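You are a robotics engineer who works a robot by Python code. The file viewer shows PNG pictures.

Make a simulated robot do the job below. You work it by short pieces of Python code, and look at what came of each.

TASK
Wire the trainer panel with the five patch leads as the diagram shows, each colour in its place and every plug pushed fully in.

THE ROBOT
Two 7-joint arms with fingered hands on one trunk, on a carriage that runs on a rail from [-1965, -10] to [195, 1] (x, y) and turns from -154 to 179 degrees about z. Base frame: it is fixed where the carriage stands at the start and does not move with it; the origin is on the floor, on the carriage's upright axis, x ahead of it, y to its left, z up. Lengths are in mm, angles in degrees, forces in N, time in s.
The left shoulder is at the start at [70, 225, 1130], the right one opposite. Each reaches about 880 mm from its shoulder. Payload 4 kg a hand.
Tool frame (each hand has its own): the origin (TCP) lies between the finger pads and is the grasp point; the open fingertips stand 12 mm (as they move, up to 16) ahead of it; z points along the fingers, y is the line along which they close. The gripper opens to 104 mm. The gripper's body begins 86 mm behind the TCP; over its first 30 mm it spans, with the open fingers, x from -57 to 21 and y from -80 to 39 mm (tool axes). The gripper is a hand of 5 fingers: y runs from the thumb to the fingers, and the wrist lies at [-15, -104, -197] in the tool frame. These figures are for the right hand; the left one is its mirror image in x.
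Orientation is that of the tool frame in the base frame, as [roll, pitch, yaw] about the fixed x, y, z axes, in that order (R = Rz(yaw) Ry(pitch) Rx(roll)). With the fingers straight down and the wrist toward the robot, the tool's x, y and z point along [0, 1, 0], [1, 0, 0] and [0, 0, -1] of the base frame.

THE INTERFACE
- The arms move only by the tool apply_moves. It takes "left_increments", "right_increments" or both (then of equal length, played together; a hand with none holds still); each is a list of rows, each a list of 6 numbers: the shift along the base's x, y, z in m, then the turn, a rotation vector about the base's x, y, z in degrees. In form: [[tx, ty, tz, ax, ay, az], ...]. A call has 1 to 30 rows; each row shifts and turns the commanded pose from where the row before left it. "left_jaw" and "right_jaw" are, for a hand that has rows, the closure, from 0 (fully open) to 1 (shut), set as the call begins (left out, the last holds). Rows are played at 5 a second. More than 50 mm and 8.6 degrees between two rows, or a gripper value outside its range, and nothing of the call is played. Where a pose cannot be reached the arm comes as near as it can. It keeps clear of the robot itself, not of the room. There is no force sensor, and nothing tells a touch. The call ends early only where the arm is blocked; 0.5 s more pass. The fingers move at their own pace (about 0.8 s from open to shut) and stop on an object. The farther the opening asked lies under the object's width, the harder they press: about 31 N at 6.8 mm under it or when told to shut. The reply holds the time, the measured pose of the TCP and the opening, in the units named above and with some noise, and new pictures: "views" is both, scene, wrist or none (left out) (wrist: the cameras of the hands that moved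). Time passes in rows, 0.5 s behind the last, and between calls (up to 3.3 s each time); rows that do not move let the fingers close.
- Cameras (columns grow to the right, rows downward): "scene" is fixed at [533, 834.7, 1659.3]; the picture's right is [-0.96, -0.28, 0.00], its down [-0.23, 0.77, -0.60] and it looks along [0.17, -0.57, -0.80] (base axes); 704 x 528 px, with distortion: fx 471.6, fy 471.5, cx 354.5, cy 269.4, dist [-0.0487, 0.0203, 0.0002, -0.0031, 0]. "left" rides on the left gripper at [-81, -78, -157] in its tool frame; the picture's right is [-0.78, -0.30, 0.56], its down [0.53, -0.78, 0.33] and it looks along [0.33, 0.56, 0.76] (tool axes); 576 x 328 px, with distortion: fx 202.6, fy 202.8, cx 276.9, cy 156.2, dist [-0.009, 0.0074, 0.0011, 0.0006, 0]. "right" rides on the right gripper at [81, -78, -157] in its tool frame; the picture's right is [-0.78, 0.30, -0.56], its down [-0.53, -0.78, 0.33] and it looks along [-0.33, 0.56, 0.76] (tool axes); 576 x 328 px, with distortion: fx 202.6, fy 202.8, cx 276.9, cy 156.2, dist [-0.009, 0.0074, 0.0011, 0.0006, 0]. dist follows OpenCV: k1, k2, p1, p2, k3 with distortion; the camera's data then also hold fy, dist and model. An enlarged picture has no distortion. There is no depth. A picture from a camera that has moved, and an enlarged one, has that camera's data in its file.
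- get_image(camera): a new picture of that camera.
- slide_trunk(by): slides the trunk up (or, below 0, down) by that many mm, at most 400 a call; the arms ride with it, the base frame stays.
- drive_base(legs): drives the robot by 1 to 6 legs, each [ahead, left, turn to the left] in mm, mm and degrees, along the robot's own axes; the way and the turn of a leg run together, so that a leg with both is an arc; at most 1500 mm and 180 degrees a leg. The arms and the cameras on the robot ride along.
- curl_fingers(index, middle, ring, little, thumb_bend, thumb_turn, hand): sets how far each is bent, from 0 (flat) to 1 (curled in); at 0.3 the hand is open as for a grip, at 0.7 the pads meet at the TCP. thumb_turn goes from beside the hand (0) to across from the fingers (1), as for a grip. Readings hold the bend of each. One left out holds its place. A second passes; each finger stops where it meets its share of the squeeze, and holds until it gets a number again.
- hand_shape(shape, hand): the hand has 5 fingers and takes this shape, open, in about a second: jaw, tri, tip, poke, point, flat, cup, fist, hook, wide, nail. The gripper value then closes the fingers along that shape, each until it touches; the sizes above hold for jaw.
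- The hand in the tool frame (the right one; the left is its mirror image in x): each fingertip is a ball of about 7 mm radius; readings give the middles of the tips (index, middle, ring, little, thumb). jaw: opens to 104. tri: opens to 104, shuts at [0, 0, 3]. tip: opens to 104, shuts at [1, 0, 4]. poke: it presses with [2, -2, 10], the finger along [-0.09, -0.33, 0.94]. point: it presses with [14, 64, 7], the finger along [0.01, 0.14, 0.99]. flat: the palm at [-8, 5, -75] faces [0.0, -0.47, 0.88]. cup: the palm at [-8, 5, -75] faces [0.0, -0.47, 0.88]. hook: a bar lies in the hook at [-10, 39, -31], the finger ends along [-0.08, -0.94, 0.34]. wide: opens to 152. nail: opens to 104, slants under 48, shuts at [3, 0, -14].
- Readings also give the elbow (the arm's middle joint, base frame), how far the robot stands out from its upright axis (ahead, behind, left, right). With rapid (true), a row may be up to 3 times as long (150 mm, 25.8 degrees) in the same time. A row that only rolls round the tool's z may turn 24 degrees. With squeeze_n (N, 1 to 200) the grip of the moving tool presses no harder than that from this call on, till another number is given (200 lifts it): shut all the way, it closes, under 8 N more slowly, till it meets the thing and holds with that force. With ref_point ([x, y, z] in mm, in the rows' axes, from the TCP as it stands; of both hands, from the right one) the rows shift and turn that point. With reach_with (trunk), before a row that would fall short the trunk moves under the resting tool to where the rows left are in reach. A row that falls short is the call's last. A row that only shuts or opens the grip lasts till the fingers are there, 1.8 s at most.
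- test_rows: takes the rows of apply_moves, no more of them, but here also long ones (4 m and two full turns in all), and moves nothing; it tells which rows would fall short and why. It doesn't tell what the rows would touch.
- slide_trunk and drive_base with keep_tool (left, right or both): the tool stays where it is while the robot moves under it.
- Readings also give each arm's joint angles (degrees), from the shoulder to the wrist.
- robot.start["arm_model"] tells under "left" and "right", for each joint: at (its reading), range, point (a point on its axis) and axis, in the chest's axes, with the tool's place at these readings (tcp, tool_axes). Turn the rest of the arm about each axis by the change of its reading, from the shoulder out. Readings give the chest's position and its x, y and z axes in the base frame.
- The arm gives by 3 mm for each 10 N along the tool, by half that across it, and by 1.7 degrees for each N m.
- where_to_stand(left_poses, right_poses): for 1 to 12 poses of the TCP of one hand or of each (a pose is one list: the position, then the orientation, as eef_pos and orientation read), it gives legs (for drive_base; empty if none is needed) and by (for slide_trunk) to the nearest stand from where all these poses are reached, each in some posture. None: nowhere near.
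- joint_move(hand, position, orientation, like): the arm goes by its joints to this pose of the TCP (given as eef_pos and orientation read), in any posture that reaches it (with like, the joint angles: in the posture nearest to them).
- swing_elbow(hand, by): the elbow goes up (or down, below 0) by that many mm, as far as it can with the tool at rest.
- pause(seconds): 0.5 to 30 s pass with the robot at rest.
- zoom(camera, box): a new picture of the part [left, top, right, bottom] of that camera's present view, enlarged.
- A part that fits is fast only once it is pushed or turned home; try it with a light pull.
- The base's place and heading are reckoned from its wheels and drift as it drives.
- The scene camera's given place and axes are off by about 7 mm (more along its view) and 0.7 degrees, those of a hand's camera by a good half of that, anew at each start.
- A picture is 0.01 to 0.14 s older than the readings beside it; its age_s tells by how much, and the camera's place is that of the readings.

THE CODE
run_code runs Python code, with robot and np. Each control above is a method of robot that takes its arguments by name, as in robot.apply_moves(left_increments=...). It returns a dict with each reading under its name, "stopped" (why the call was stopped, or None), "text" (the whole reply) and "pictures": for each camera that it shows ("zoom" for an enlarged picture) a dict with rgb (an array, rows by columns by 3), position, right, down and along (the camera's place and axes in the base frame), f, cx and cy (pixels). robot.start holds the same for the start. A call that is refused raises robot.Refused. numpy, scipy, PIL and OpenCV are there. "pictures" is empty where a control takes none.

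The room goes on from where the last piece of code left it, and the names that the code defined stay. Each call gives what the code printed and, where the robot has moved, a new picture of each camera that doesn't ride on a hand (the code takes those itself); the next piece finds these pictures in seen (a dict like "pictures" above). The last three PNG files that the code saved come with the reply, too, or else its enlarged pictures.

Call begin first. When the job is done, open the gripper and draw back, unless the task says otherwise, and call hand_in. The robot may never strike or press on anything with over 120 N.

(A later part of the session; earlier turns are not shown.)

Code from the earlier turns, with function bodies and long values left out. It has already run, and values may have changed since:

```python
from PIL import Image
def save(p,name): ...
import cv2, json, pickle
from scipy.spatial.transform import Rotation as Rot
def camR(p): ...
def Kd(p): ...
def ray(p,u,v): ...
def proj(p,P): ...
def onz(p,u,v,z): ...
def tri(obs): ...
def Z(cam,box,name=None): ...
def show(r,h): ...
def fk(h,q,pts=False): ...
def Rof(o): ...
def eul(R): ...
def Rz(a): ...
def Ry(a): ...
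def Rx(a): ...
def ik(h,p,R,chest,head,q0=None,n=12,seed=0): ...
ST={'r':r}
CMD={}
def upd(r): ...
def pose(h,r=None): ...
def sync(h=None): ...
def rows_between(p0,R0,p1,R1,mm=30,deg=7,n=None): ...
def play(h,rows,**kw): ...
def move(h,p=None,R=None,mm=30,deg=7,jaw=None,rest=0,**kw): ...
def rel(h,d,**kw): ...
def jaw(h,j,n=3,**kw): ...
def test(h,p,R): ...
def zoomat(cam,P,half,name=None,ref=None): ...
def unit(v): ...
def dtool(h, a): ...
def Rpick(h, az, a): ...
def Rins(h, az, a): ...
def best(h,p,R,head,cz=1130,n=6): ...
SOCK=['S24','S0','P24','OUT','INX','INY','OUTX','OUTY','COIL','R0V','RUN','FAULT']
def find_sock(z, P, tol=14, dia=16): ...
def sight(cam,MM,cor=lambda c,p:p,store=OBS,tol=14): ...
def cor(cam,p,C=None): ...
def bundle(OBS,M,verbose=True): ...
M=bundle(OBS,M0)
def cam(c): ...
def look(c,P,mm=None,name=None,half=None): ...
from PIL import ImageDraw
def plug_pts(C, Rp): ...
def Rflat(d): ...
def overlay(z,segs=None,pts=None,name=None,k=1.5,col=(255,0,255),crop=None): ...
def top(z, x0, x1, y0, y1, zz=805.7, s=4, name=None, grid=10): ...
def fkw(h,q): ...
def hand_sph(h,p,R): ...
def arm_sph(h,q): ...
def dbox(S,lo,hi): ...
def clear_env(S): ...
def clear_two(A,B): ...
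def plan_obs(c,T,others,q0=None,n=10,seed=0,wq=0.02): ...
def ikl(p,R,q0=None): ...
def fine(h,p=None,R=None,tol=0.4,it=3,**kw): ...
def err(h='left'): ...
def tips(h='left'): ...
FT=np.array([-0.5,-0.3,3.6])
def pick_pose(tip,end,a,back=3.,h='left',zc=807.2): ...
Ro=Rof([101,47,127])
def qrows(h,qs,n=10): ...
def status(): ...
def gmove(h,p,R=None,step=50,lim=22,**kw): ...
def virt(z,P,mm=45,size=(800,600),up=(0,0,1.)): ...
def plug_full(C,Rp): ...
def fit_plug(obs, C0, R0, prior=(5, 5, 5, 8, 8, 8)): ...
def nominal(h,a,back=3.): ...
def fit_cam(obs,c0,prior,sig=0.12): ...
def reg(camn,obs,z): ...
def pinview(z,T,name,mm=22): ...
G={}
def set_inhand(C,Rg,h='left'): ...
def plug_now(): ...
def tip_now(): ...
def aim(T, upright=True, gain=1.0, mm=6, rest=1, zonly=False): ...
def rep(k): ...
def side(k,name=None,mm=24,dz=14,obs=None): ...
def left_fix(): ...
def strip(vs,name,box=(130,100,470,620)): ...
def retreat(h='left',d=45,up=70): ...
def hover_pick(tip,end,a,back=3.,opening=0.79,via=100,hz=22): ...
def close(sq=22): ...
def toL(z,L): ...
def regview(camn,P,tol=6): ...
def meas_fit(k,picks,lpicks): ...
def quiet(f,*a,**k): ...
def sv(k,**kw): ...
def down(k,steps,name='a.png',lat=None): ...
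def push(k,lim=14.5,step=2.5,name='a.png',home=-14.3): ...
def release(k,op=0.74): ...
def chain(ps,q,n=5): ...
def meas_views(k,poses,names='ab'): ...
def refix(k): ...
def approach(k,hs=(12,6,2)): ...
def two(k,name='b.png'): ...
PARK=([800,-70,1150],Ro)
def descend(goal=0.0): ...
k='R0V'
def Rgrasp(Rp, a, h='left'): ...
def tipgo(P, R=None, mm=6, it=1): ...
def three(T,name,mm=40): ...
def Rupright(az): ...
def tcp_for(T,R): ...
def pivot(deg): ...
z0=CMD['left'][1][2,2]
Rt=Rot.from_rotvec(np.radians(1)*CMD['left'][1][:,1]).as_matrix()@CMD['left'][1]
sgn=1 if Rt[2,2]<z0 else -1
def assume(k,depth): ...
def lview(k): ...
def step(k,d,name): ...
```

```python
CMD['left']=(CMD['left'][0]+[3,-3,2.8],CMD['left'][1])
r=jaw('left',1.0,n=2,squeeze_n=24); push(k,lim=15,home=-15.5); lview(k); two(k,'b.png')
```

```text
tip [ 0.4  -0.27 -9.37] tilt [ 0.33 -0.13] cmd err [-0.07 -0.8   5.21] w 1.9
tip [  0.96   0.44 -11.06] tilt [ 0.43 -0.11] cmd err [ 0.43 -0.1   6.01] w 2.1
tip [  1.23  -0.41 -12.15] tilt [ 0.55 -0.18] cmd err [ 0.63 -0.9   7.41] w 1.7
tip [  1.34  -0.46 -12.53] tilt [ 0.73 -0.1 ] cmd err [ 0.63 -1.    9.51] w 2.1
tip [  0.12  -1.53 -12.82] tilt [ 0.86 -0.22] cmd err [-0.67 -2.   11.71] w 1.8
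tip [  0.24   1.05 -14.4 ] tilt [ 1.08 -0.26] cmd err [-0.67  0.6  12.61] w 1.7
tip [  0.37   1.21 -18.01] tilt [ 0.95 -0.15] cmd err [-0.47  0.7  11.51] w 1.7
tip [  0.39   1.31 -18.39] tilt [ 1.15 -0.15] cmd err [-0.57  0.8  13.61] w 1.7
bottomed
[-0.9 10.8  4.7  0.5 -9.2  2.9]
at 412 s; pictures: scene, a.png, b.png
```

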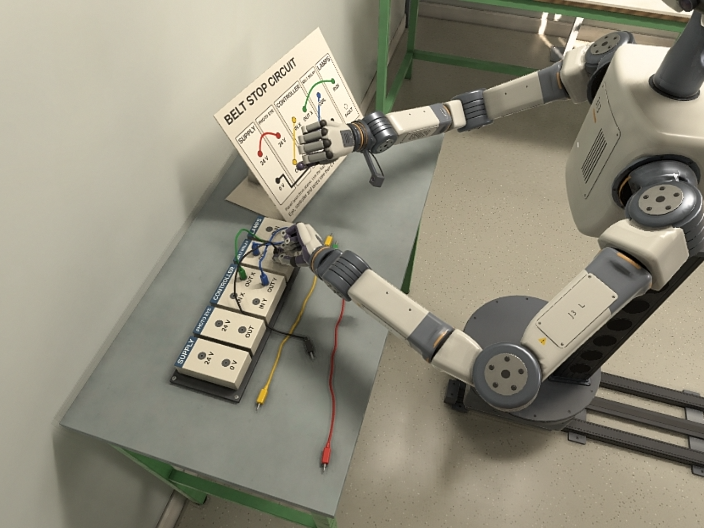

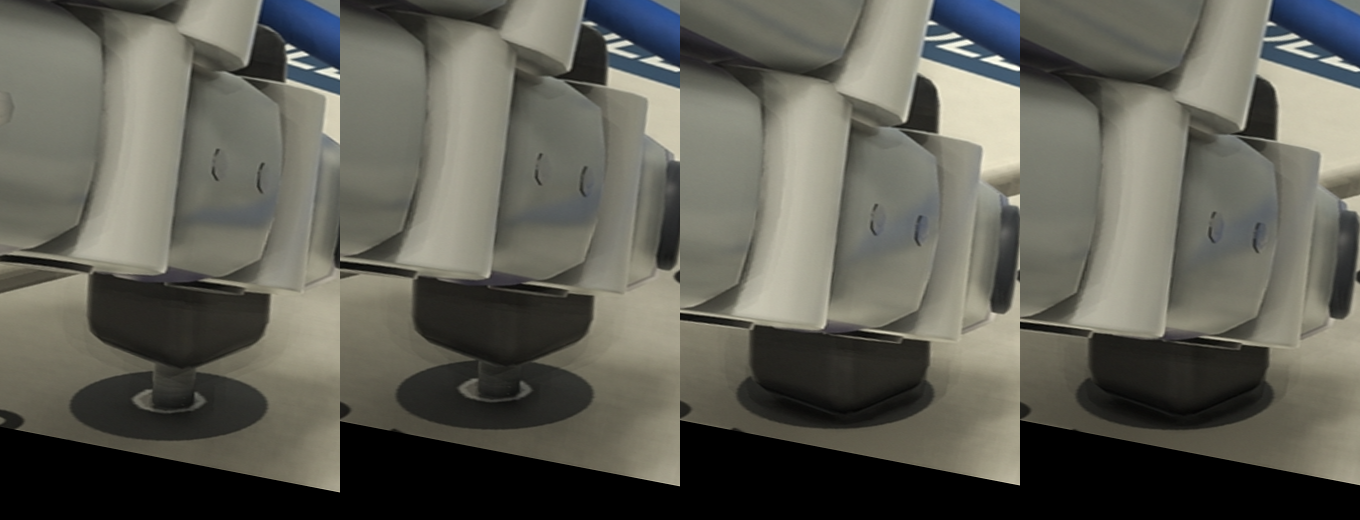

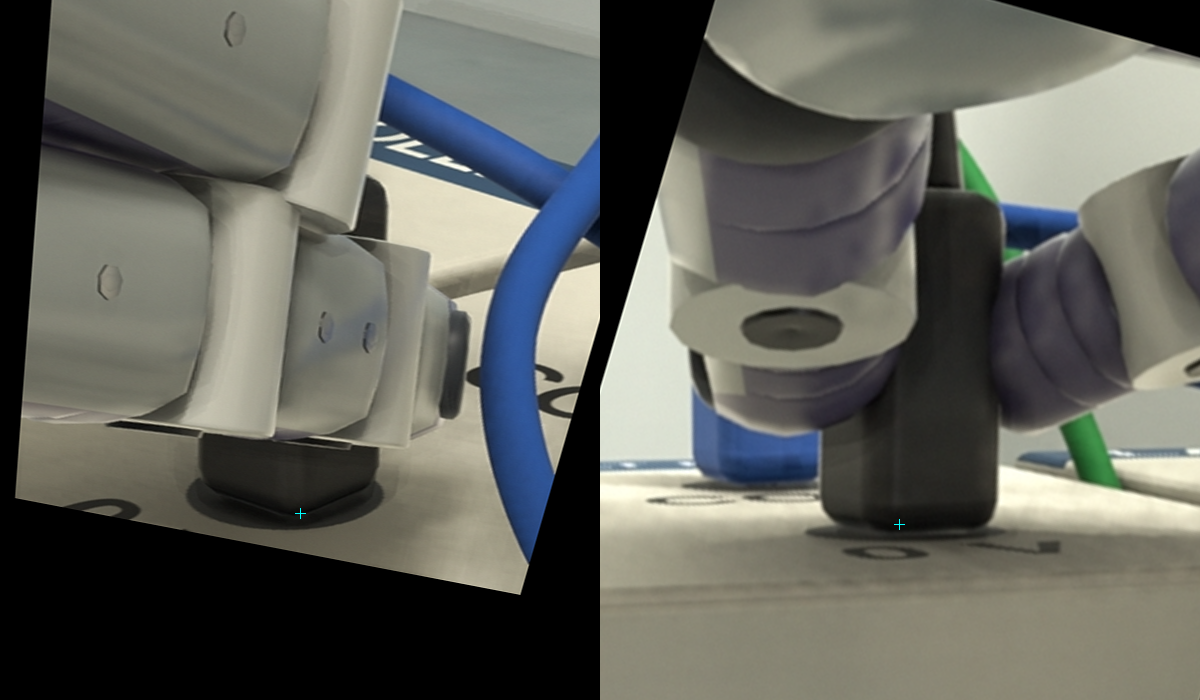

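```python
release(k,op=0.76); quiet(rel,'left',[-40,0,25],mm=10); quiet(gmove,'left',[760,330,1000],mm=20)
quiet(gmove,'right',[790,80,1130],Ro,mm=30); quiet(gmove,'right',*PARK,mm=30)
quiet(gmove,'left',[640,600,1060],Rins('left',-70,0.01),mm=25,step=70)
zb=look('scene',[850,340,830],half=110,name='b.png'); zb=look('scene',[770,210,806],half=60); top(zb,700,860,120,300,name='c.png',s=5)
```

```text
tip [  1.06   1.08 -15.59] tilt [ 0.11 -0.03] cmd err [0.73 0.5  3.4 ] w 1.7
tip [  0.92   1.4  -15.11] tilt [-0.14  0.17] cmd err [0.73 0.7  0.9 ] w 1.7
at 436 s; pictures: scene, a.png, b.png, c.png
```

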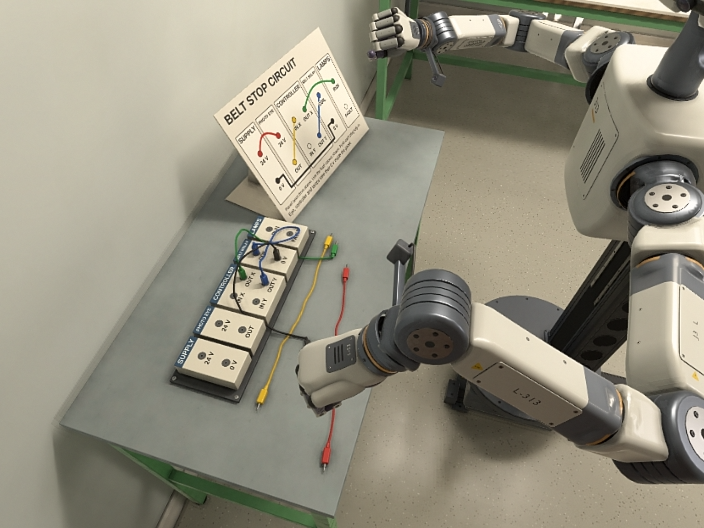

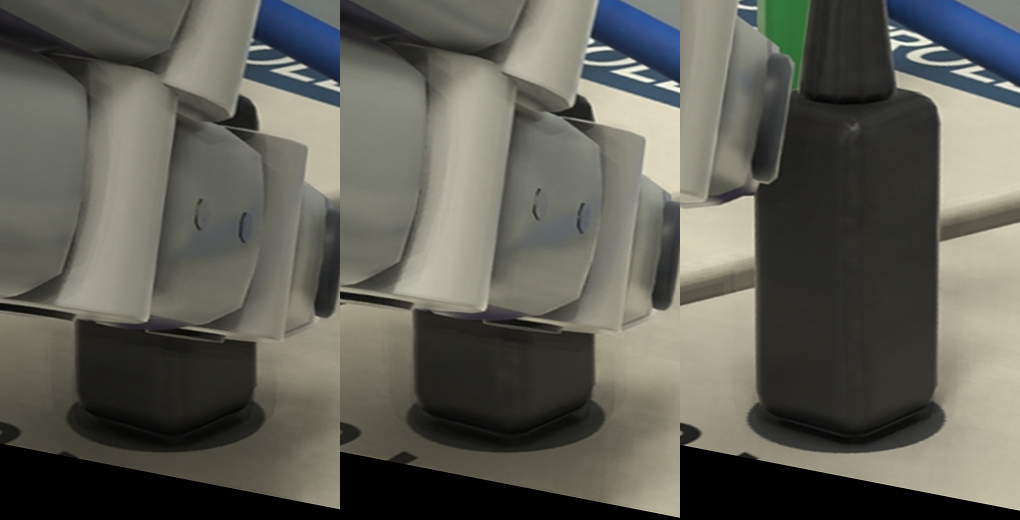

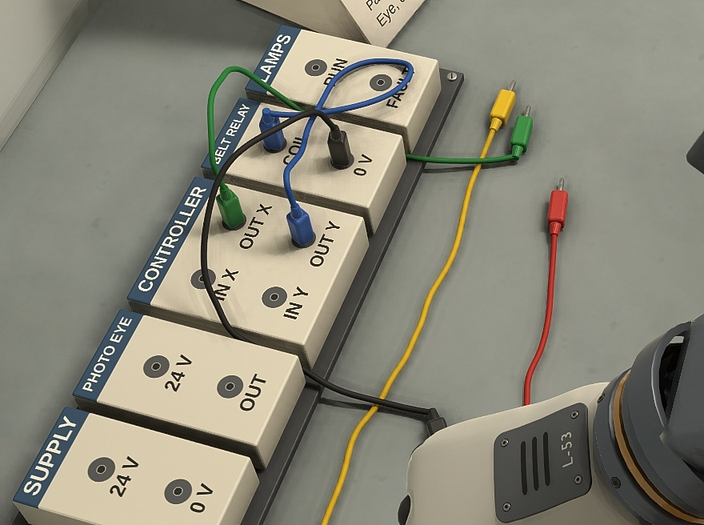

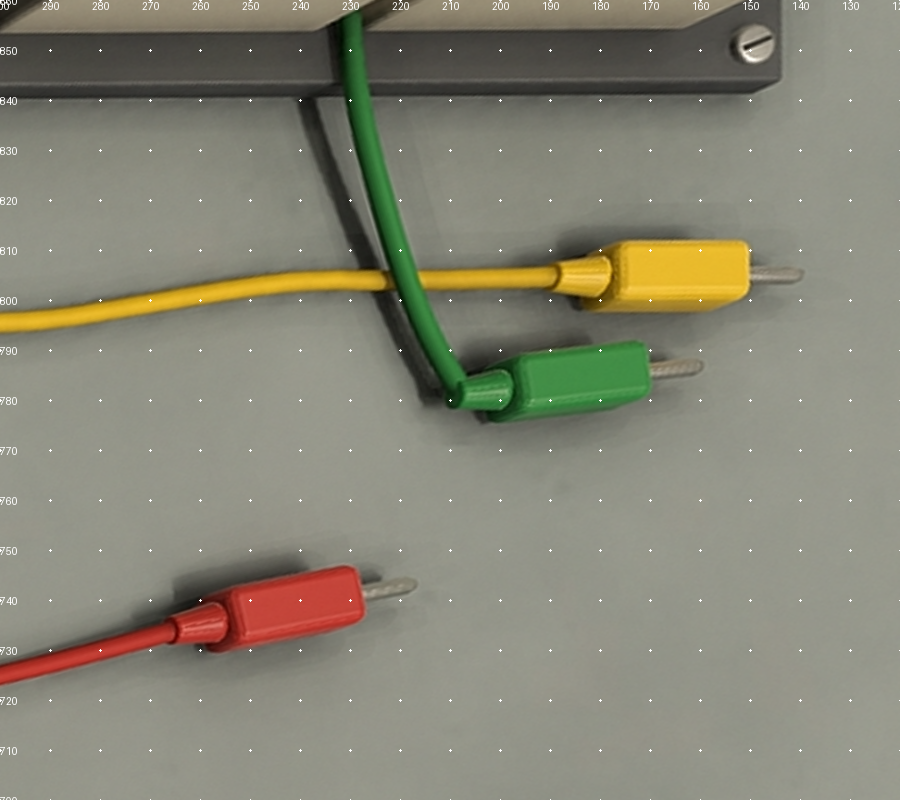

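```python
aA=-59; tip_=np.array([786.8,159.5]); end_=np.array([781.3,209.2])
pp,Rp=pick_pose(tip_,end_,aA,back=4)
quiet(gmove,'left',[730,300,1010],Rp,mm=25,step=80)
quiet(hover_pick,tip_,end_,aA,back=4,opening=0.82,via=110,hz=18); print(pose('left')[0]-G['pp'],ST['r']['left_width'],tips(),status())
```

```text
[-0.18  0.09 18.87] 16.9 [[799.23 193.02 825.25]
 [765.57 189.92 825.99]] {'L': np.float64(136.0), 'R': np.float64(211.0), 'LR': np.float64(267.0)}
at 447 s; pictures: scene, a.png, b.png
```

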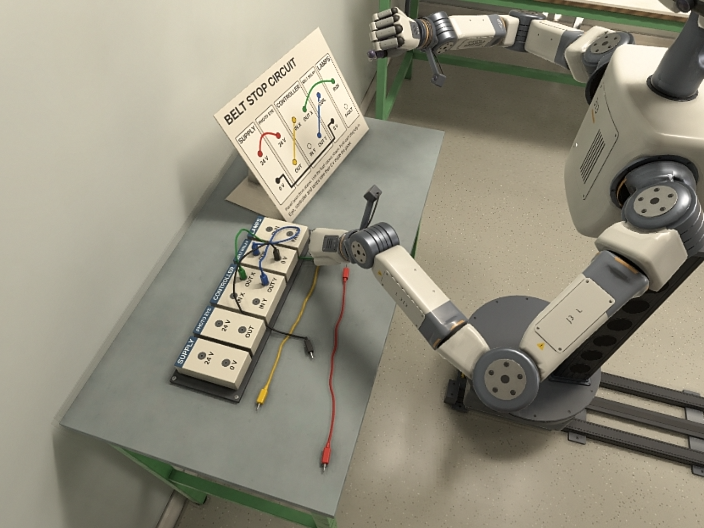

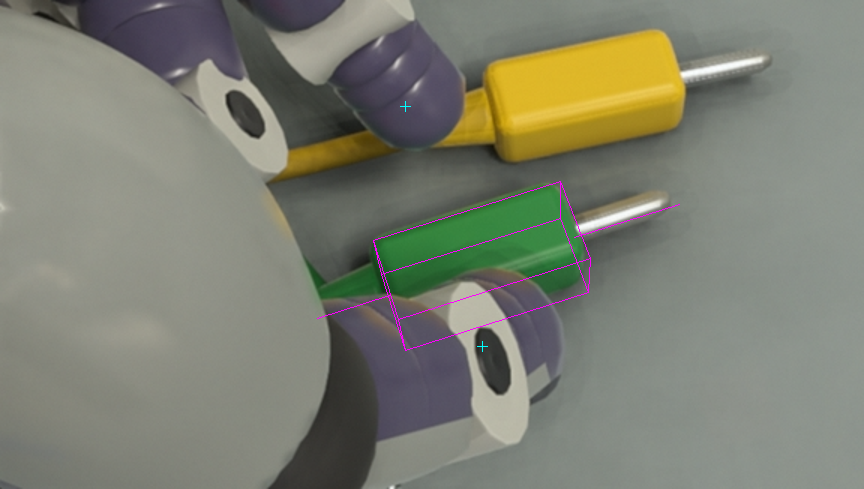

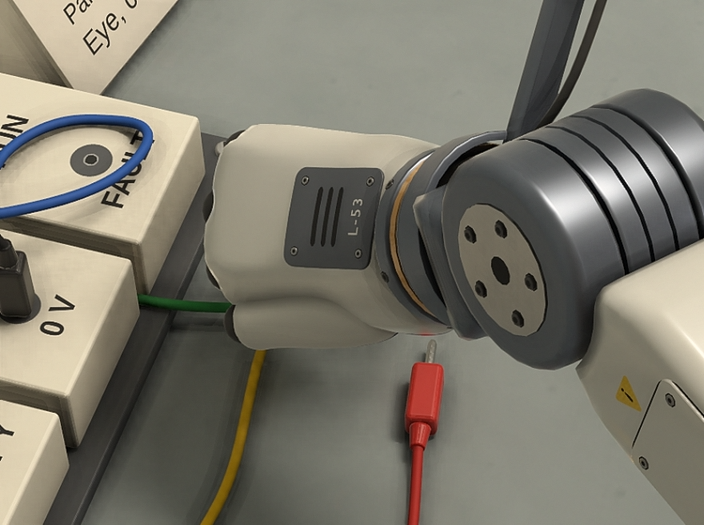

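```python
G['pp']=G['pp']+[-1.2,0.8,0]
descend(); look('left',G['pp'],name='a.png'); close(13); look('left',G['pp'],name='b.png'); print(tips())
```

```text
-0.0 meas-target [-0.48  1.49  2.57] excess 0.6 tips z [808.95 809.69]
-1.5 meas-target [-1.38  0.69  1.07] excess 0.6 tips z [807.42 809.53]
-3.0 meas-target [-1.48  0.49  1.07] excess 2.1 tips z [807.48 809.93]
-4.5 meas-target [-1.18  1.19  1.07] excess 3.6 tips z [807.45 809.19]
eased [ 0.32 -0.21  3.17] [809.55 810.29]
width 7.3 7.3 [ -1.    9.6   4.1  -2.3 -11.6   2.8]
[[789.98 193.63 808.94]
 [768.97 190.79 810.66]]
at 456 s; pictures: scene, a.png, b.png
```

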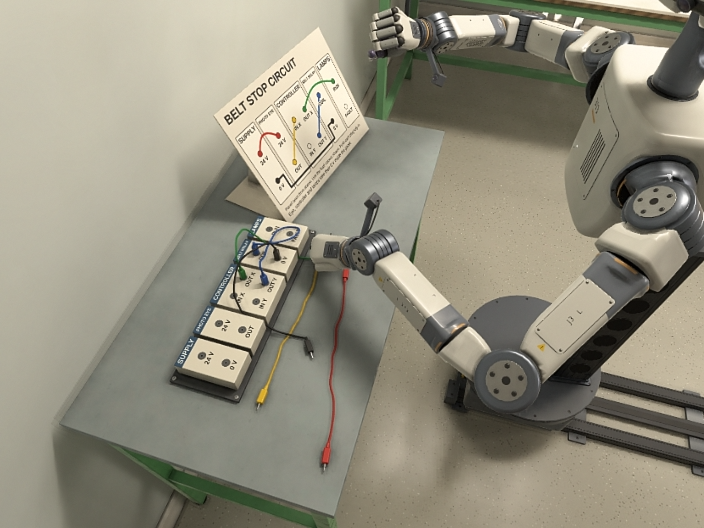

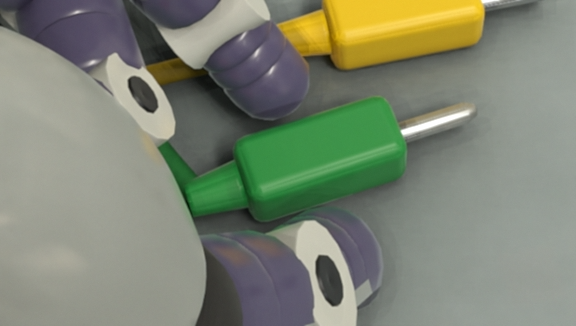

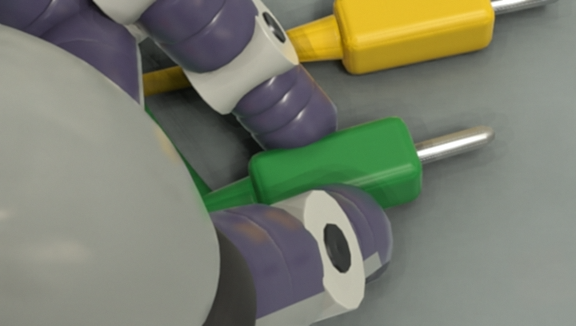

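```python
jaw('left',1.0,n=2,squeeze_n=3); quiet(rel,'left',[0,0,-2.2],mm=1.2,rest=1); print(tips(),err()[0]); jaw('left',1.0,n=3,squeeze_n=13); print(tips()); look('left',G['pp'],name='a.png')
quiet(rel,'left',[0,0,20],mm=5); quiet(rel,'left',[5,-35,35],mm=8); quiet(rel,'left',[10,-30,30],mm=8,rest=1)
look('scene',[860,200,860],half=80,name='b.png'); save(cam('right'),'c.png')
```

```text
[[790.1  194.49 808.84]
 [767.52 191.18 811.03]] [-1.05  0.65  6.92]
[[790.87 192.49 808.7 ]
 [768.99 189.23 810.26]]
at 463 s; pictures: scene, a.png, b.png, c.png
```

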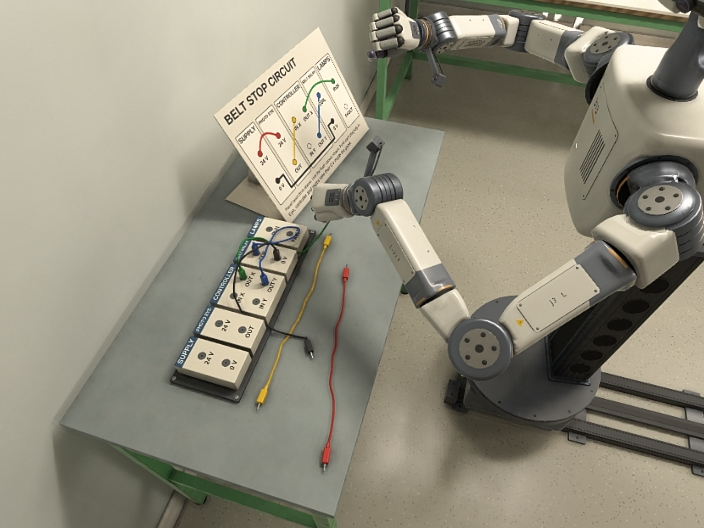

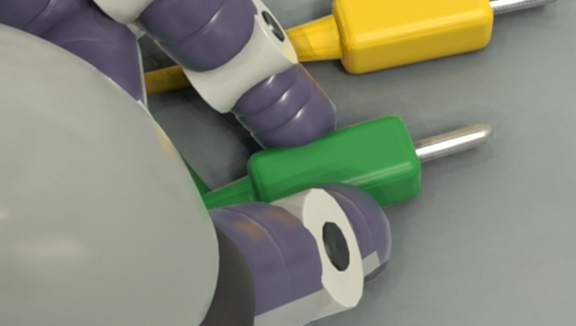

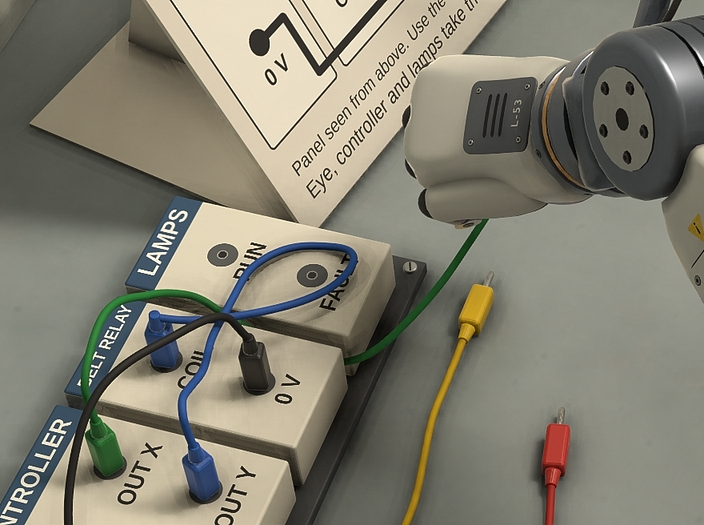

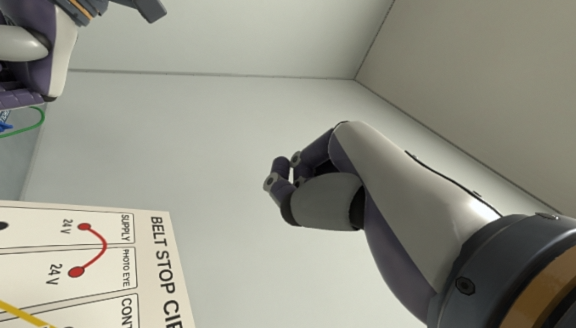

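```python
quiet(rel,'left',[15,15,35],mm=8); quiet(rel,'left',[10,0,35],mm=8,rest=1); print(pose('left')[0],status())
look('scene',[880,220,880],half=80,name='a.png'); look('left',pose('left')[0],name='b.png')
```

```text
[822.3 145.5 962.3] {'L': np.float64(189.0), 'R': np.float64(210.0), 'LR': np.float64(173.0)}
at 466 s; pictures: scene, a.png, b.png
```

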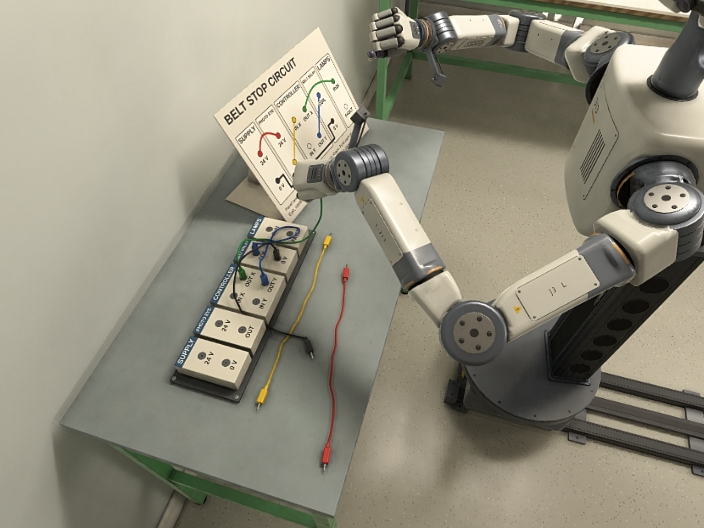

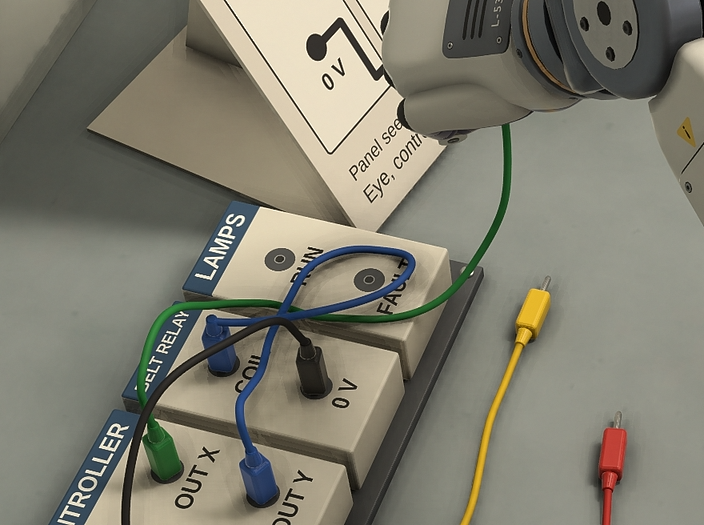

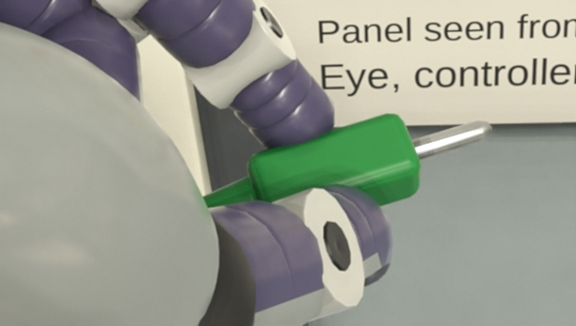

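```python
k='RUN'; RiA=Rins('left',3,aA)
quiet(gmove,'left',[835,150,975],RiA,mm=10,deg=5,step=70); print(status())
quiet(gmove,'left',[885,125,950],mm=8); print(clear_env(arm_sph('left',np.array(ST['r']['left_joint angles']))).min(1))
look('scene',[890,220,880],half=80,name='a.png'); save(cam('left'),'b.png')
```

```text
{'L': np.float64(161.0), 'R': np.float64(210.0), 'LR': np.float64(181.0)}
[133.89  96.28  77.51 231.66]
at 476 s; pictures: scene, a.png, b.png
```

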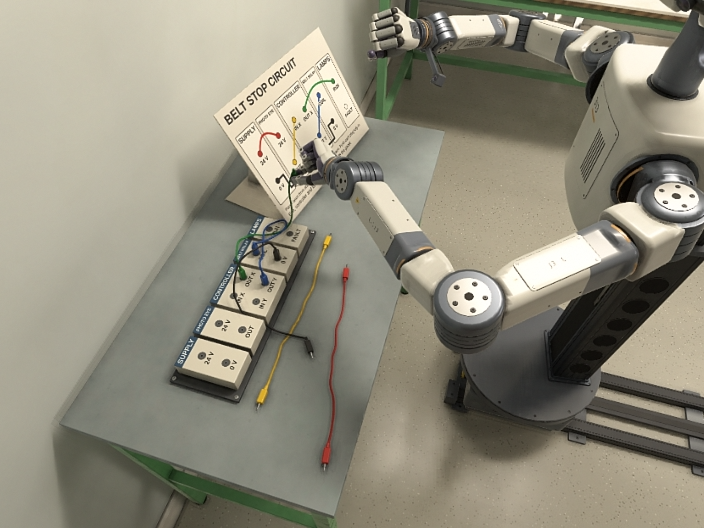

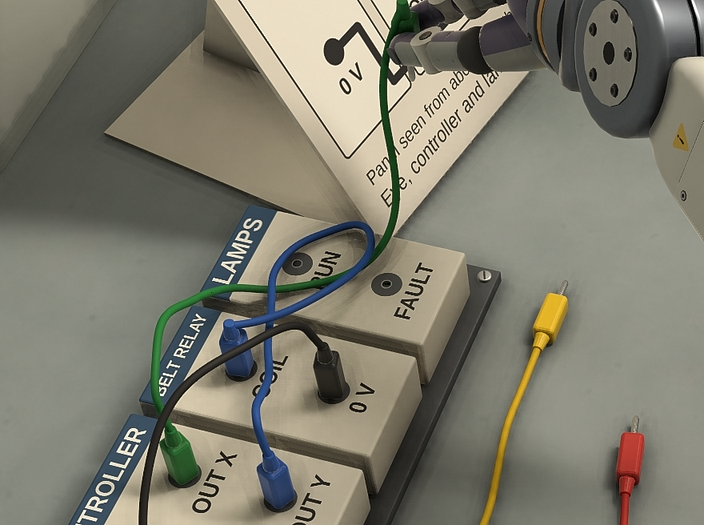

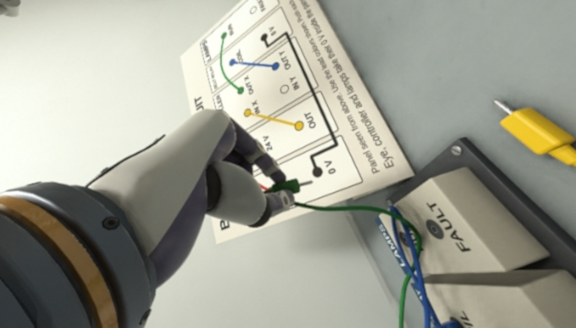

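```python
quiet(gmove,'left',[935,170,965],mm=8); look('scene',[920,220,880],half=70,name='a.png')
quiet(gmove,'left',[990,220,960],mm=8); print(clear_env(arm_sph('left',np.array(ST['r']['left_joint angles']))).min(1))
look('scene',[930,220,880],half=70,name='b.png'); save(cam('left'),'c.png')
```

```text
[146.55 103.74  60.14 126.03]
at 482 s; pictures: scene, a.png, b.png, c.png
```

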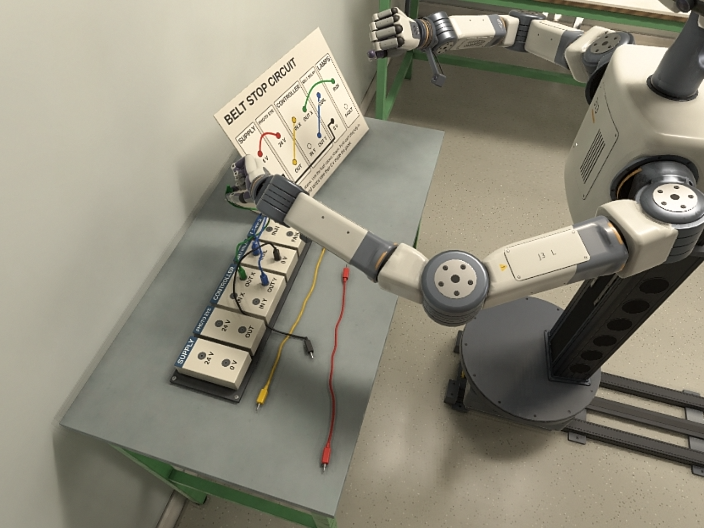

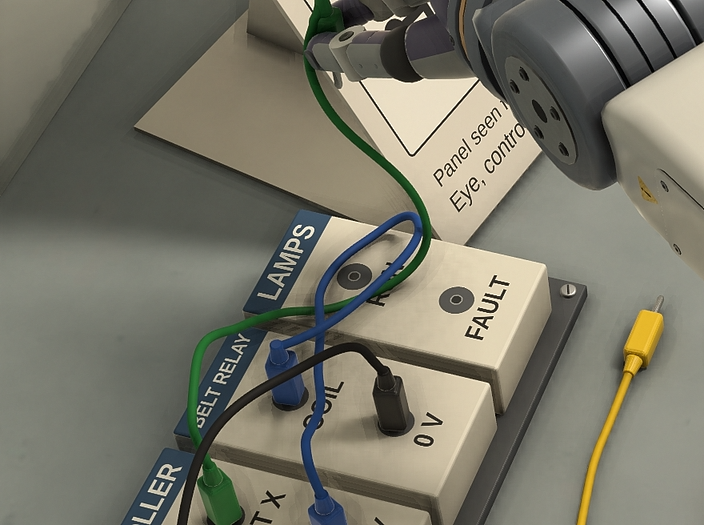

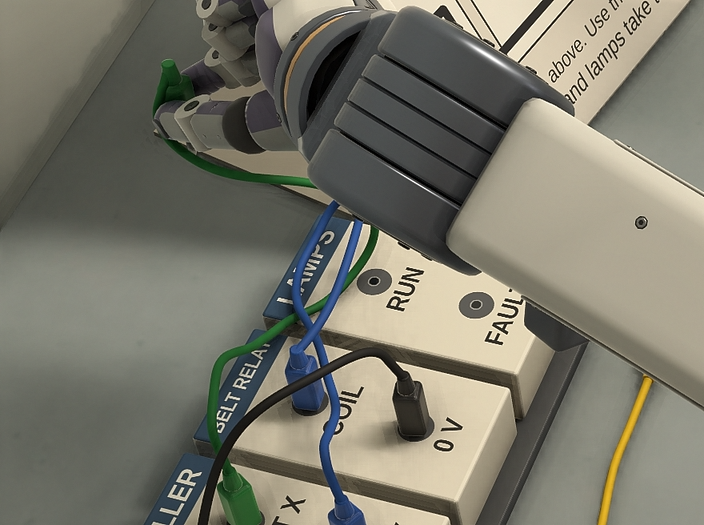

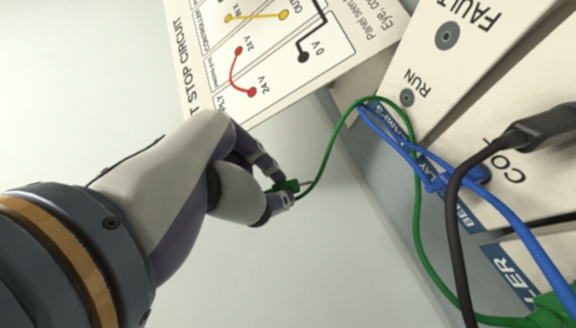

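```python
set_inhand(*nominal('left',aA,back=5))
quiet(gmove,'left',[960,225,940],mm=8); quiet(aim,M[k]+[0,0,55],upright=False,mm=6); rep(k)
look('scene',[930,220,880],half=70,name='a.png'); save(cam('left'),'b.png'); save(virt(look('left',M[k]+[0,0,25],mm=90),M[k]+[0,0,25],70),'c.png')
```

```text
tip [-0.45  0.41 55.11] tilt [-0.09 -0.11] cmd err [-2.15 -0.19  2.31] w 4.8
at 488 s; pictures: scene, a.png, b.png, c.png
```

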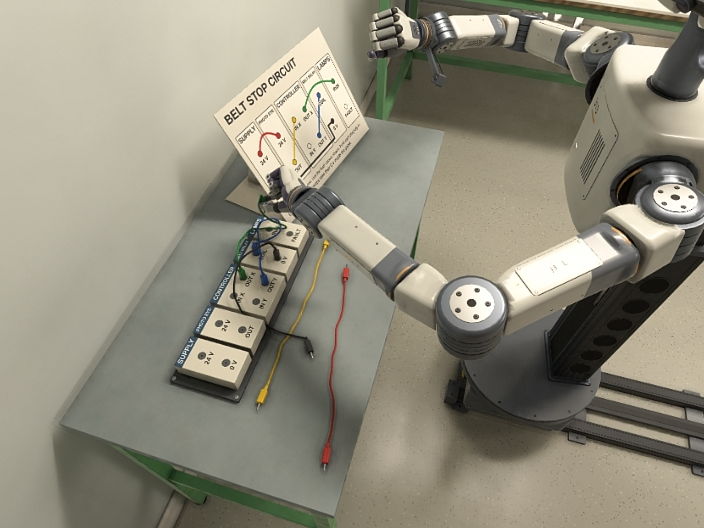

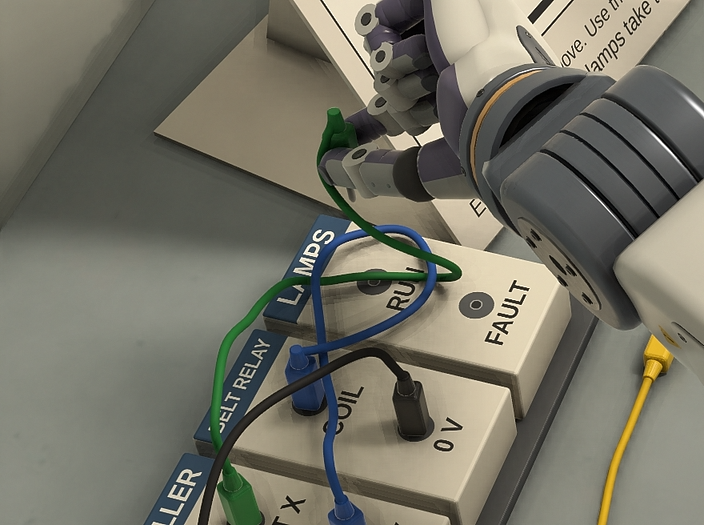

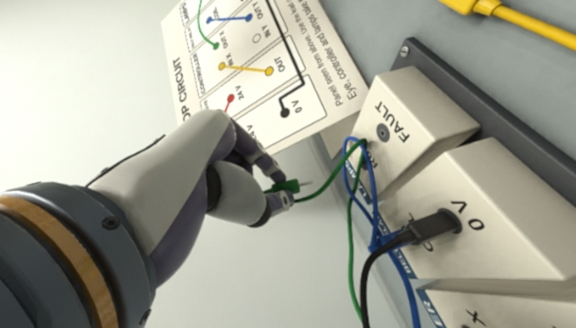

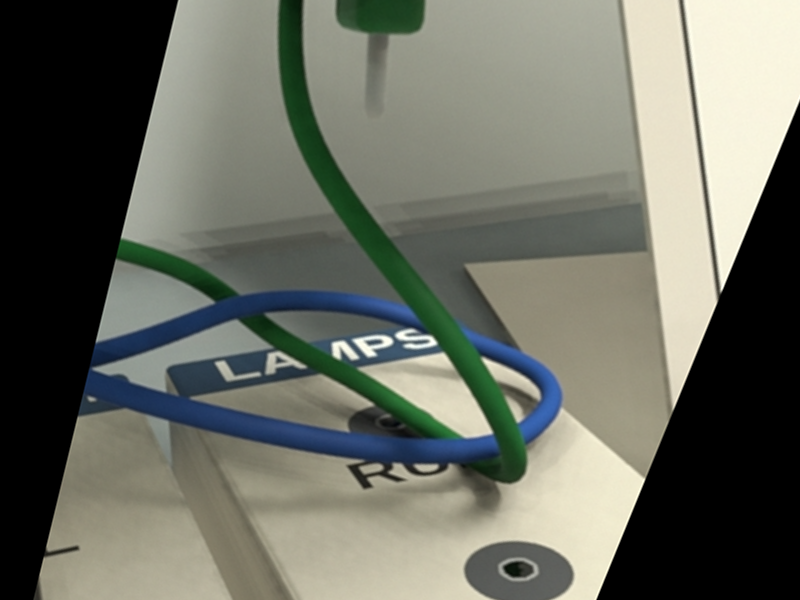

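```python
quiet(gmove,'left',[900,205,940],mm=8); quiet(gmove,'left',[835,225,925],mm=8); look('scene',[890,220,870],half=70,name='a.png')
quiet(gmove,'left',[805,232,885],mm=8); print(status()); look('scene',[890,220,870],half=70,name='b.png'); save(cam('left'),'c.png')
```

```text
{'L': np.float64(72.0), 'R': np.float64(210.0), 'LR': np.float64(301.0)}
at 499 s; pictures: scene, a.png, b.png, c.png
```

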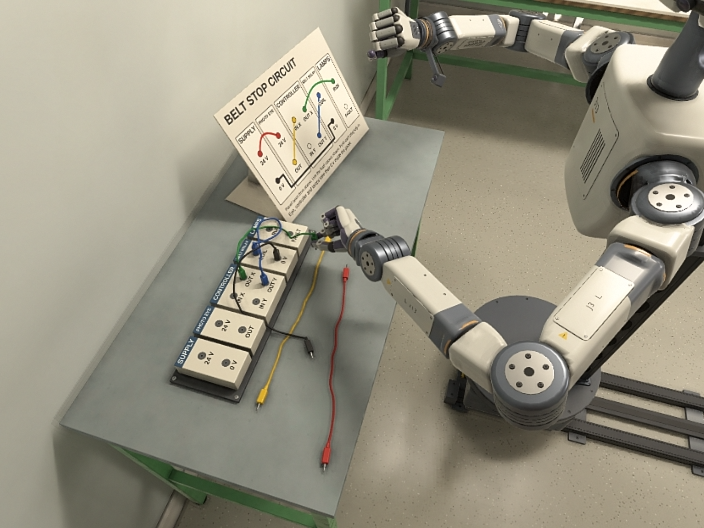

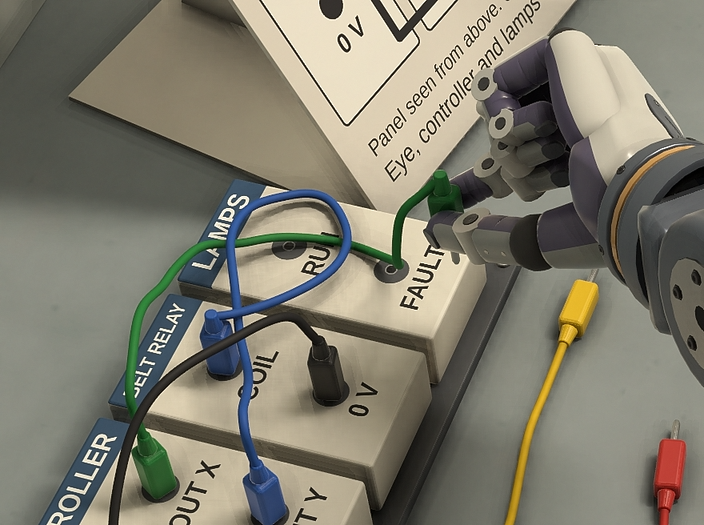

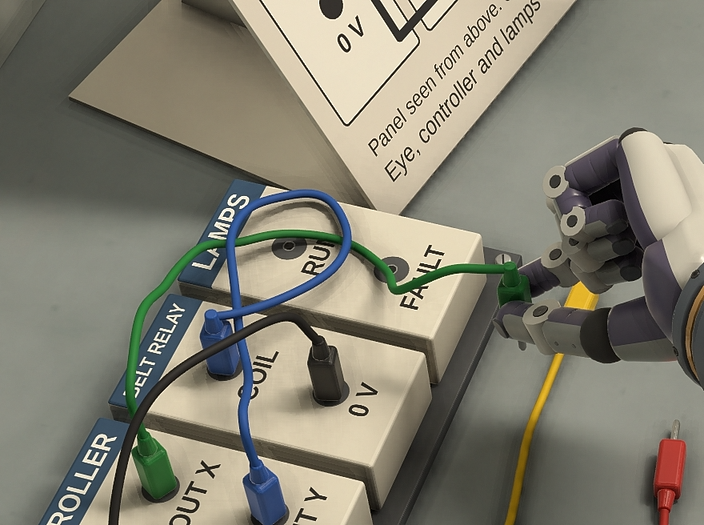

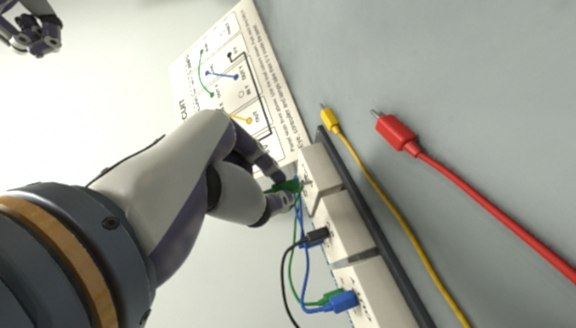

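```python
quiet(gmove,'left',[775,255,875],mm=6); look('scene',[880,230,870],half=70,name='a.png'); print(status())
quiet(gmove,'left',[755,262,868],mm=5); look('scene',[880,230,870],half=70,name='b.png'); print(status()); look('left',pose('left')[0],name='c.png')
```

```text
{'L': np.float64(62.0), 'R': np.float64(210.0), 'LR': np.float64(330.0)}
{'L': np.float64(59.0), 'R': np.float64(210.0), 'LR': np.float64(341.0)}
at 502 s; pictures: scene, a.png, b.png, c.png
```

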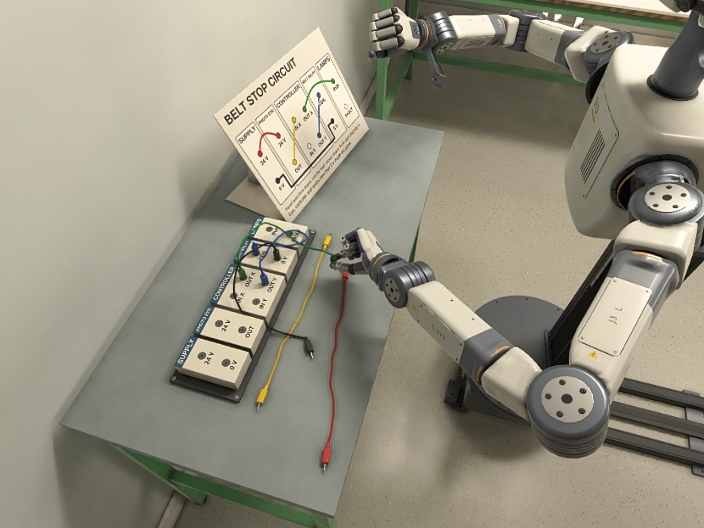

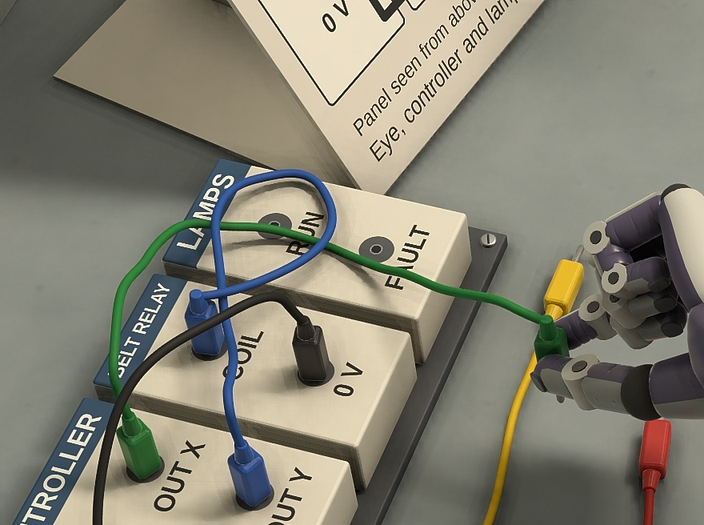

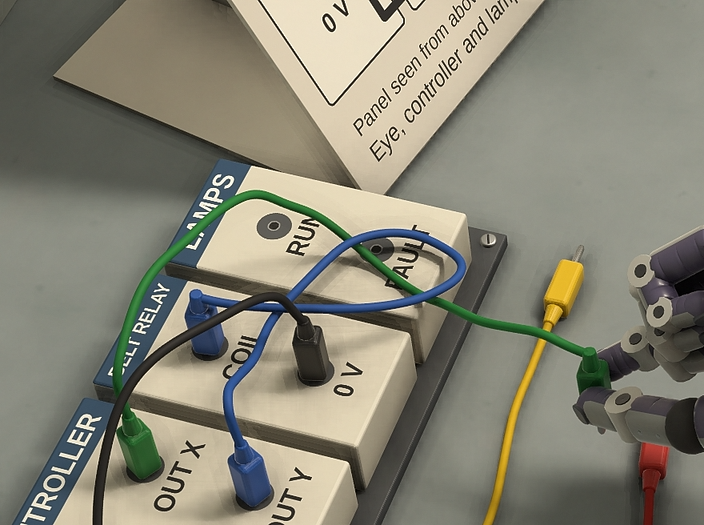

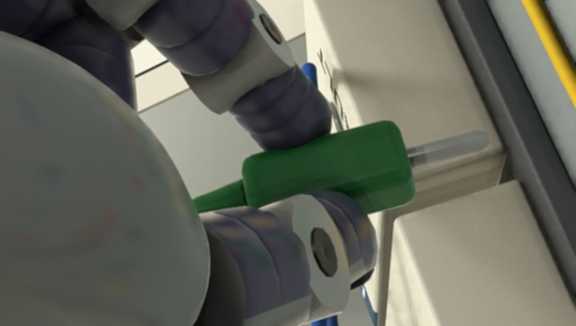

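```python
quiet(gmove,'left',[790,250,880],mm=6); quiet(gmove,'left',[830,236,895],mm=6); look('scene',[900,230,870],half=65,name='a.png')
quiet(gmove,'left',[875,228,908],mm=6); look('scene',[900,230,870],half=65,name='b.png'); save(virt(look('left',M[k]+[-15,15,25],mm=110),M[k]+[-15,15,25],80),'c.png')
```

```text
at 508 s; pictures: scene, a.png, b.png, c.png
```

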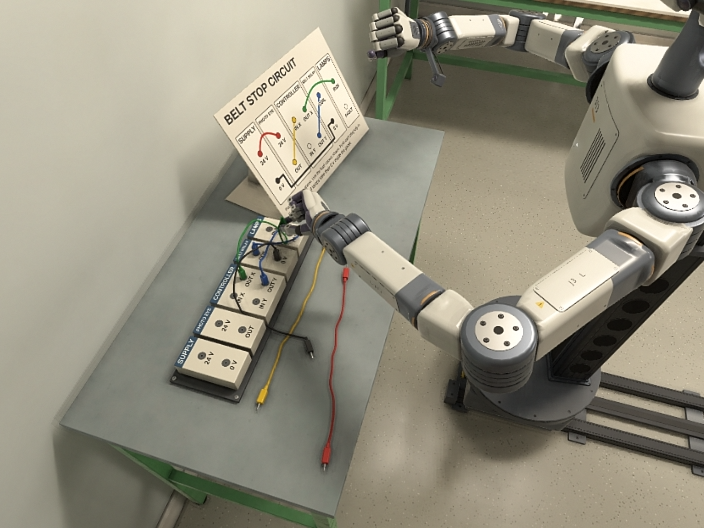

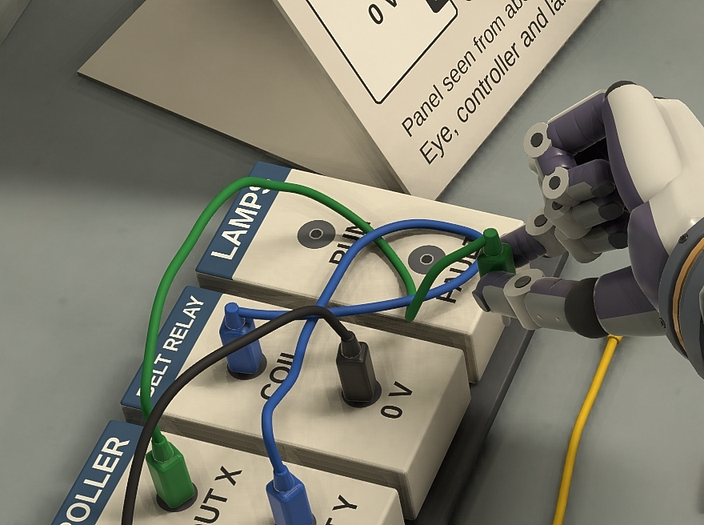

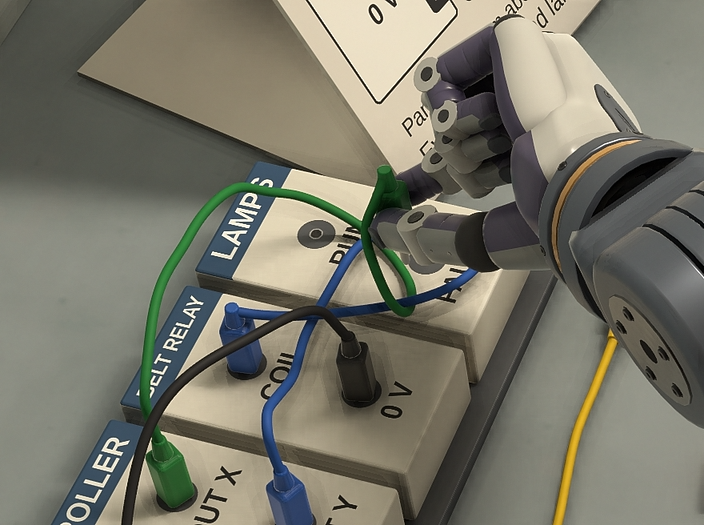

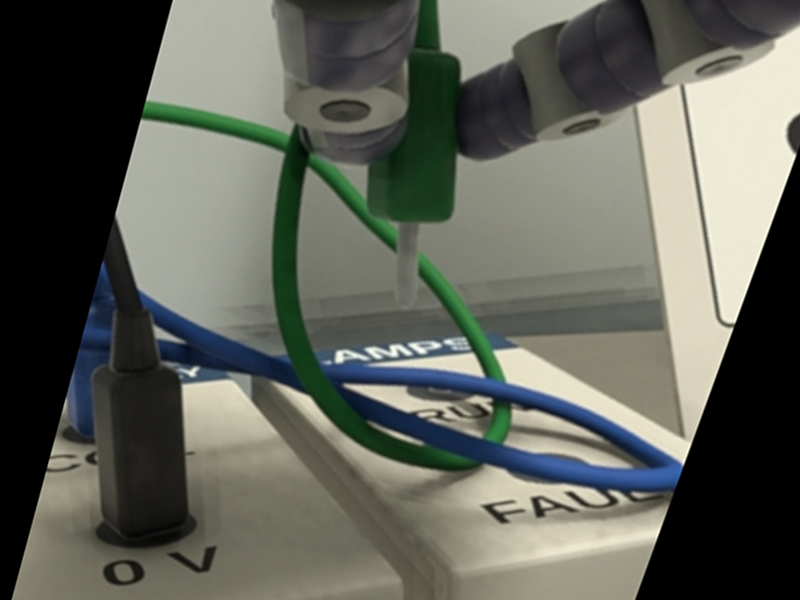

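```python
VC=([825,105,1035],Ro)
quiet(gmove,'right',[800,30,1130],Ro,mm=30); quiet(gmove,'right',*VC,mm=20); print(status())
def cmask(rgb,c):
    hsv=cv2.cvtColor(np.ascontiguousarray(rgb).astype(np.uint8),cv2.COLOR_RGB2HSV); H,S_,V=[hsv[...,i].astype(int) for i in range(3)]
    if c=='green': return (H>45)&(H<85)&(S_>110)&(V>20)
    if c=='blue': return (H>102)&(H<120)&(S_>130)&(V>25)
    if c=='yellow': return (H>17)&(H<32)&(S_>160)&(V>50)
    if c=='red': return ((H<7)|(H>172))&(S_>140)&(V>35)
    if c=='black': return (V<62)&(S_<90)
def carve(views,c,lo,hi,s=2.,dil=2):
    g=np.stack(np.meshgrid(*[np.arange(a,b,s) for a,b in zip(lo,hi)],indexing='ij'),-1).reshape(-1,3); ok=np.ones(len(g),bool)
    for z in views:
        m=cv2.dilate(cmask(z['rgb'],c).astype(np.uint8),np.ones((2*dil+1,)*2,np.uint8)); Q=(g-z['position'])@camR(z)
        u=(Q[:,0]/Q[:,2]*z['f']+z['cx']).round().astype(int); v=(Q[:,1]/Q[:,2]*z['f']+z['cy']).round().astype(int)
        ins=(u>=0)&(v>=0)&(u<m.shape[1])&(v<m.shape[0]); o=np.zeros(len(g),bool); o[ins]=m[v[ins],u[ins]]>0; ok&=o
    return g[ok]
def plan3d(T,cols,name,half=70,cams=('scene','right')):
    T=np.array(T,float); vs=[look(c,T,mm=(110 if c=='scene' else 190)) for c in cams]; s=5
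    im=Image.new('RGB',(2*half*s,2*half*s),'white'); d=ImageDraw.Draw(im); f=lambda P:((T[1]+half-P[1])*s,(T[0]+half-P[0])*s)
    for kk in SOCK: u,v=f(M[kk]); d.ellipse([u-40,v-40,u+40,v+40],outline='gray'); d.text((u-10,v-5),kk,fill='black')
    for c in cols:
        P=carve(vs,c,[T[0]-half,T[1]-half,843],[T[0]+half,T[1]+half,960],dil=1); done=[]
        for p in P: u,v=f(p); d.ellipse([u-3,v-3,u+3,v+3],fill=c if c!='yellow' else 'orange')
        for p in P:
            if all(np.linalg.norm(p-q)>16 for q in done): done.append(p); u,v=f(p); d.text((u+12,v),str(int(p[2]-842)),fill='purple')
    u,v=f(tip_now()); d.line([u-8,v,u+8,v],fill='magenta'); d.line([u,v-8,u,v+8],fill='magenta'); im.save(name); return vs
vs=plan3d([915,220,870],['green','blue'],'a.png'); save(virt(vs[1],[915,215,870],80),'b.png')
```

```text
{'L': np.float64(95.0), 'R': np.float64(68.0), 'LR': np.float64(73.0)}
at 514 s; pictures: scene, a.png, b.png
```

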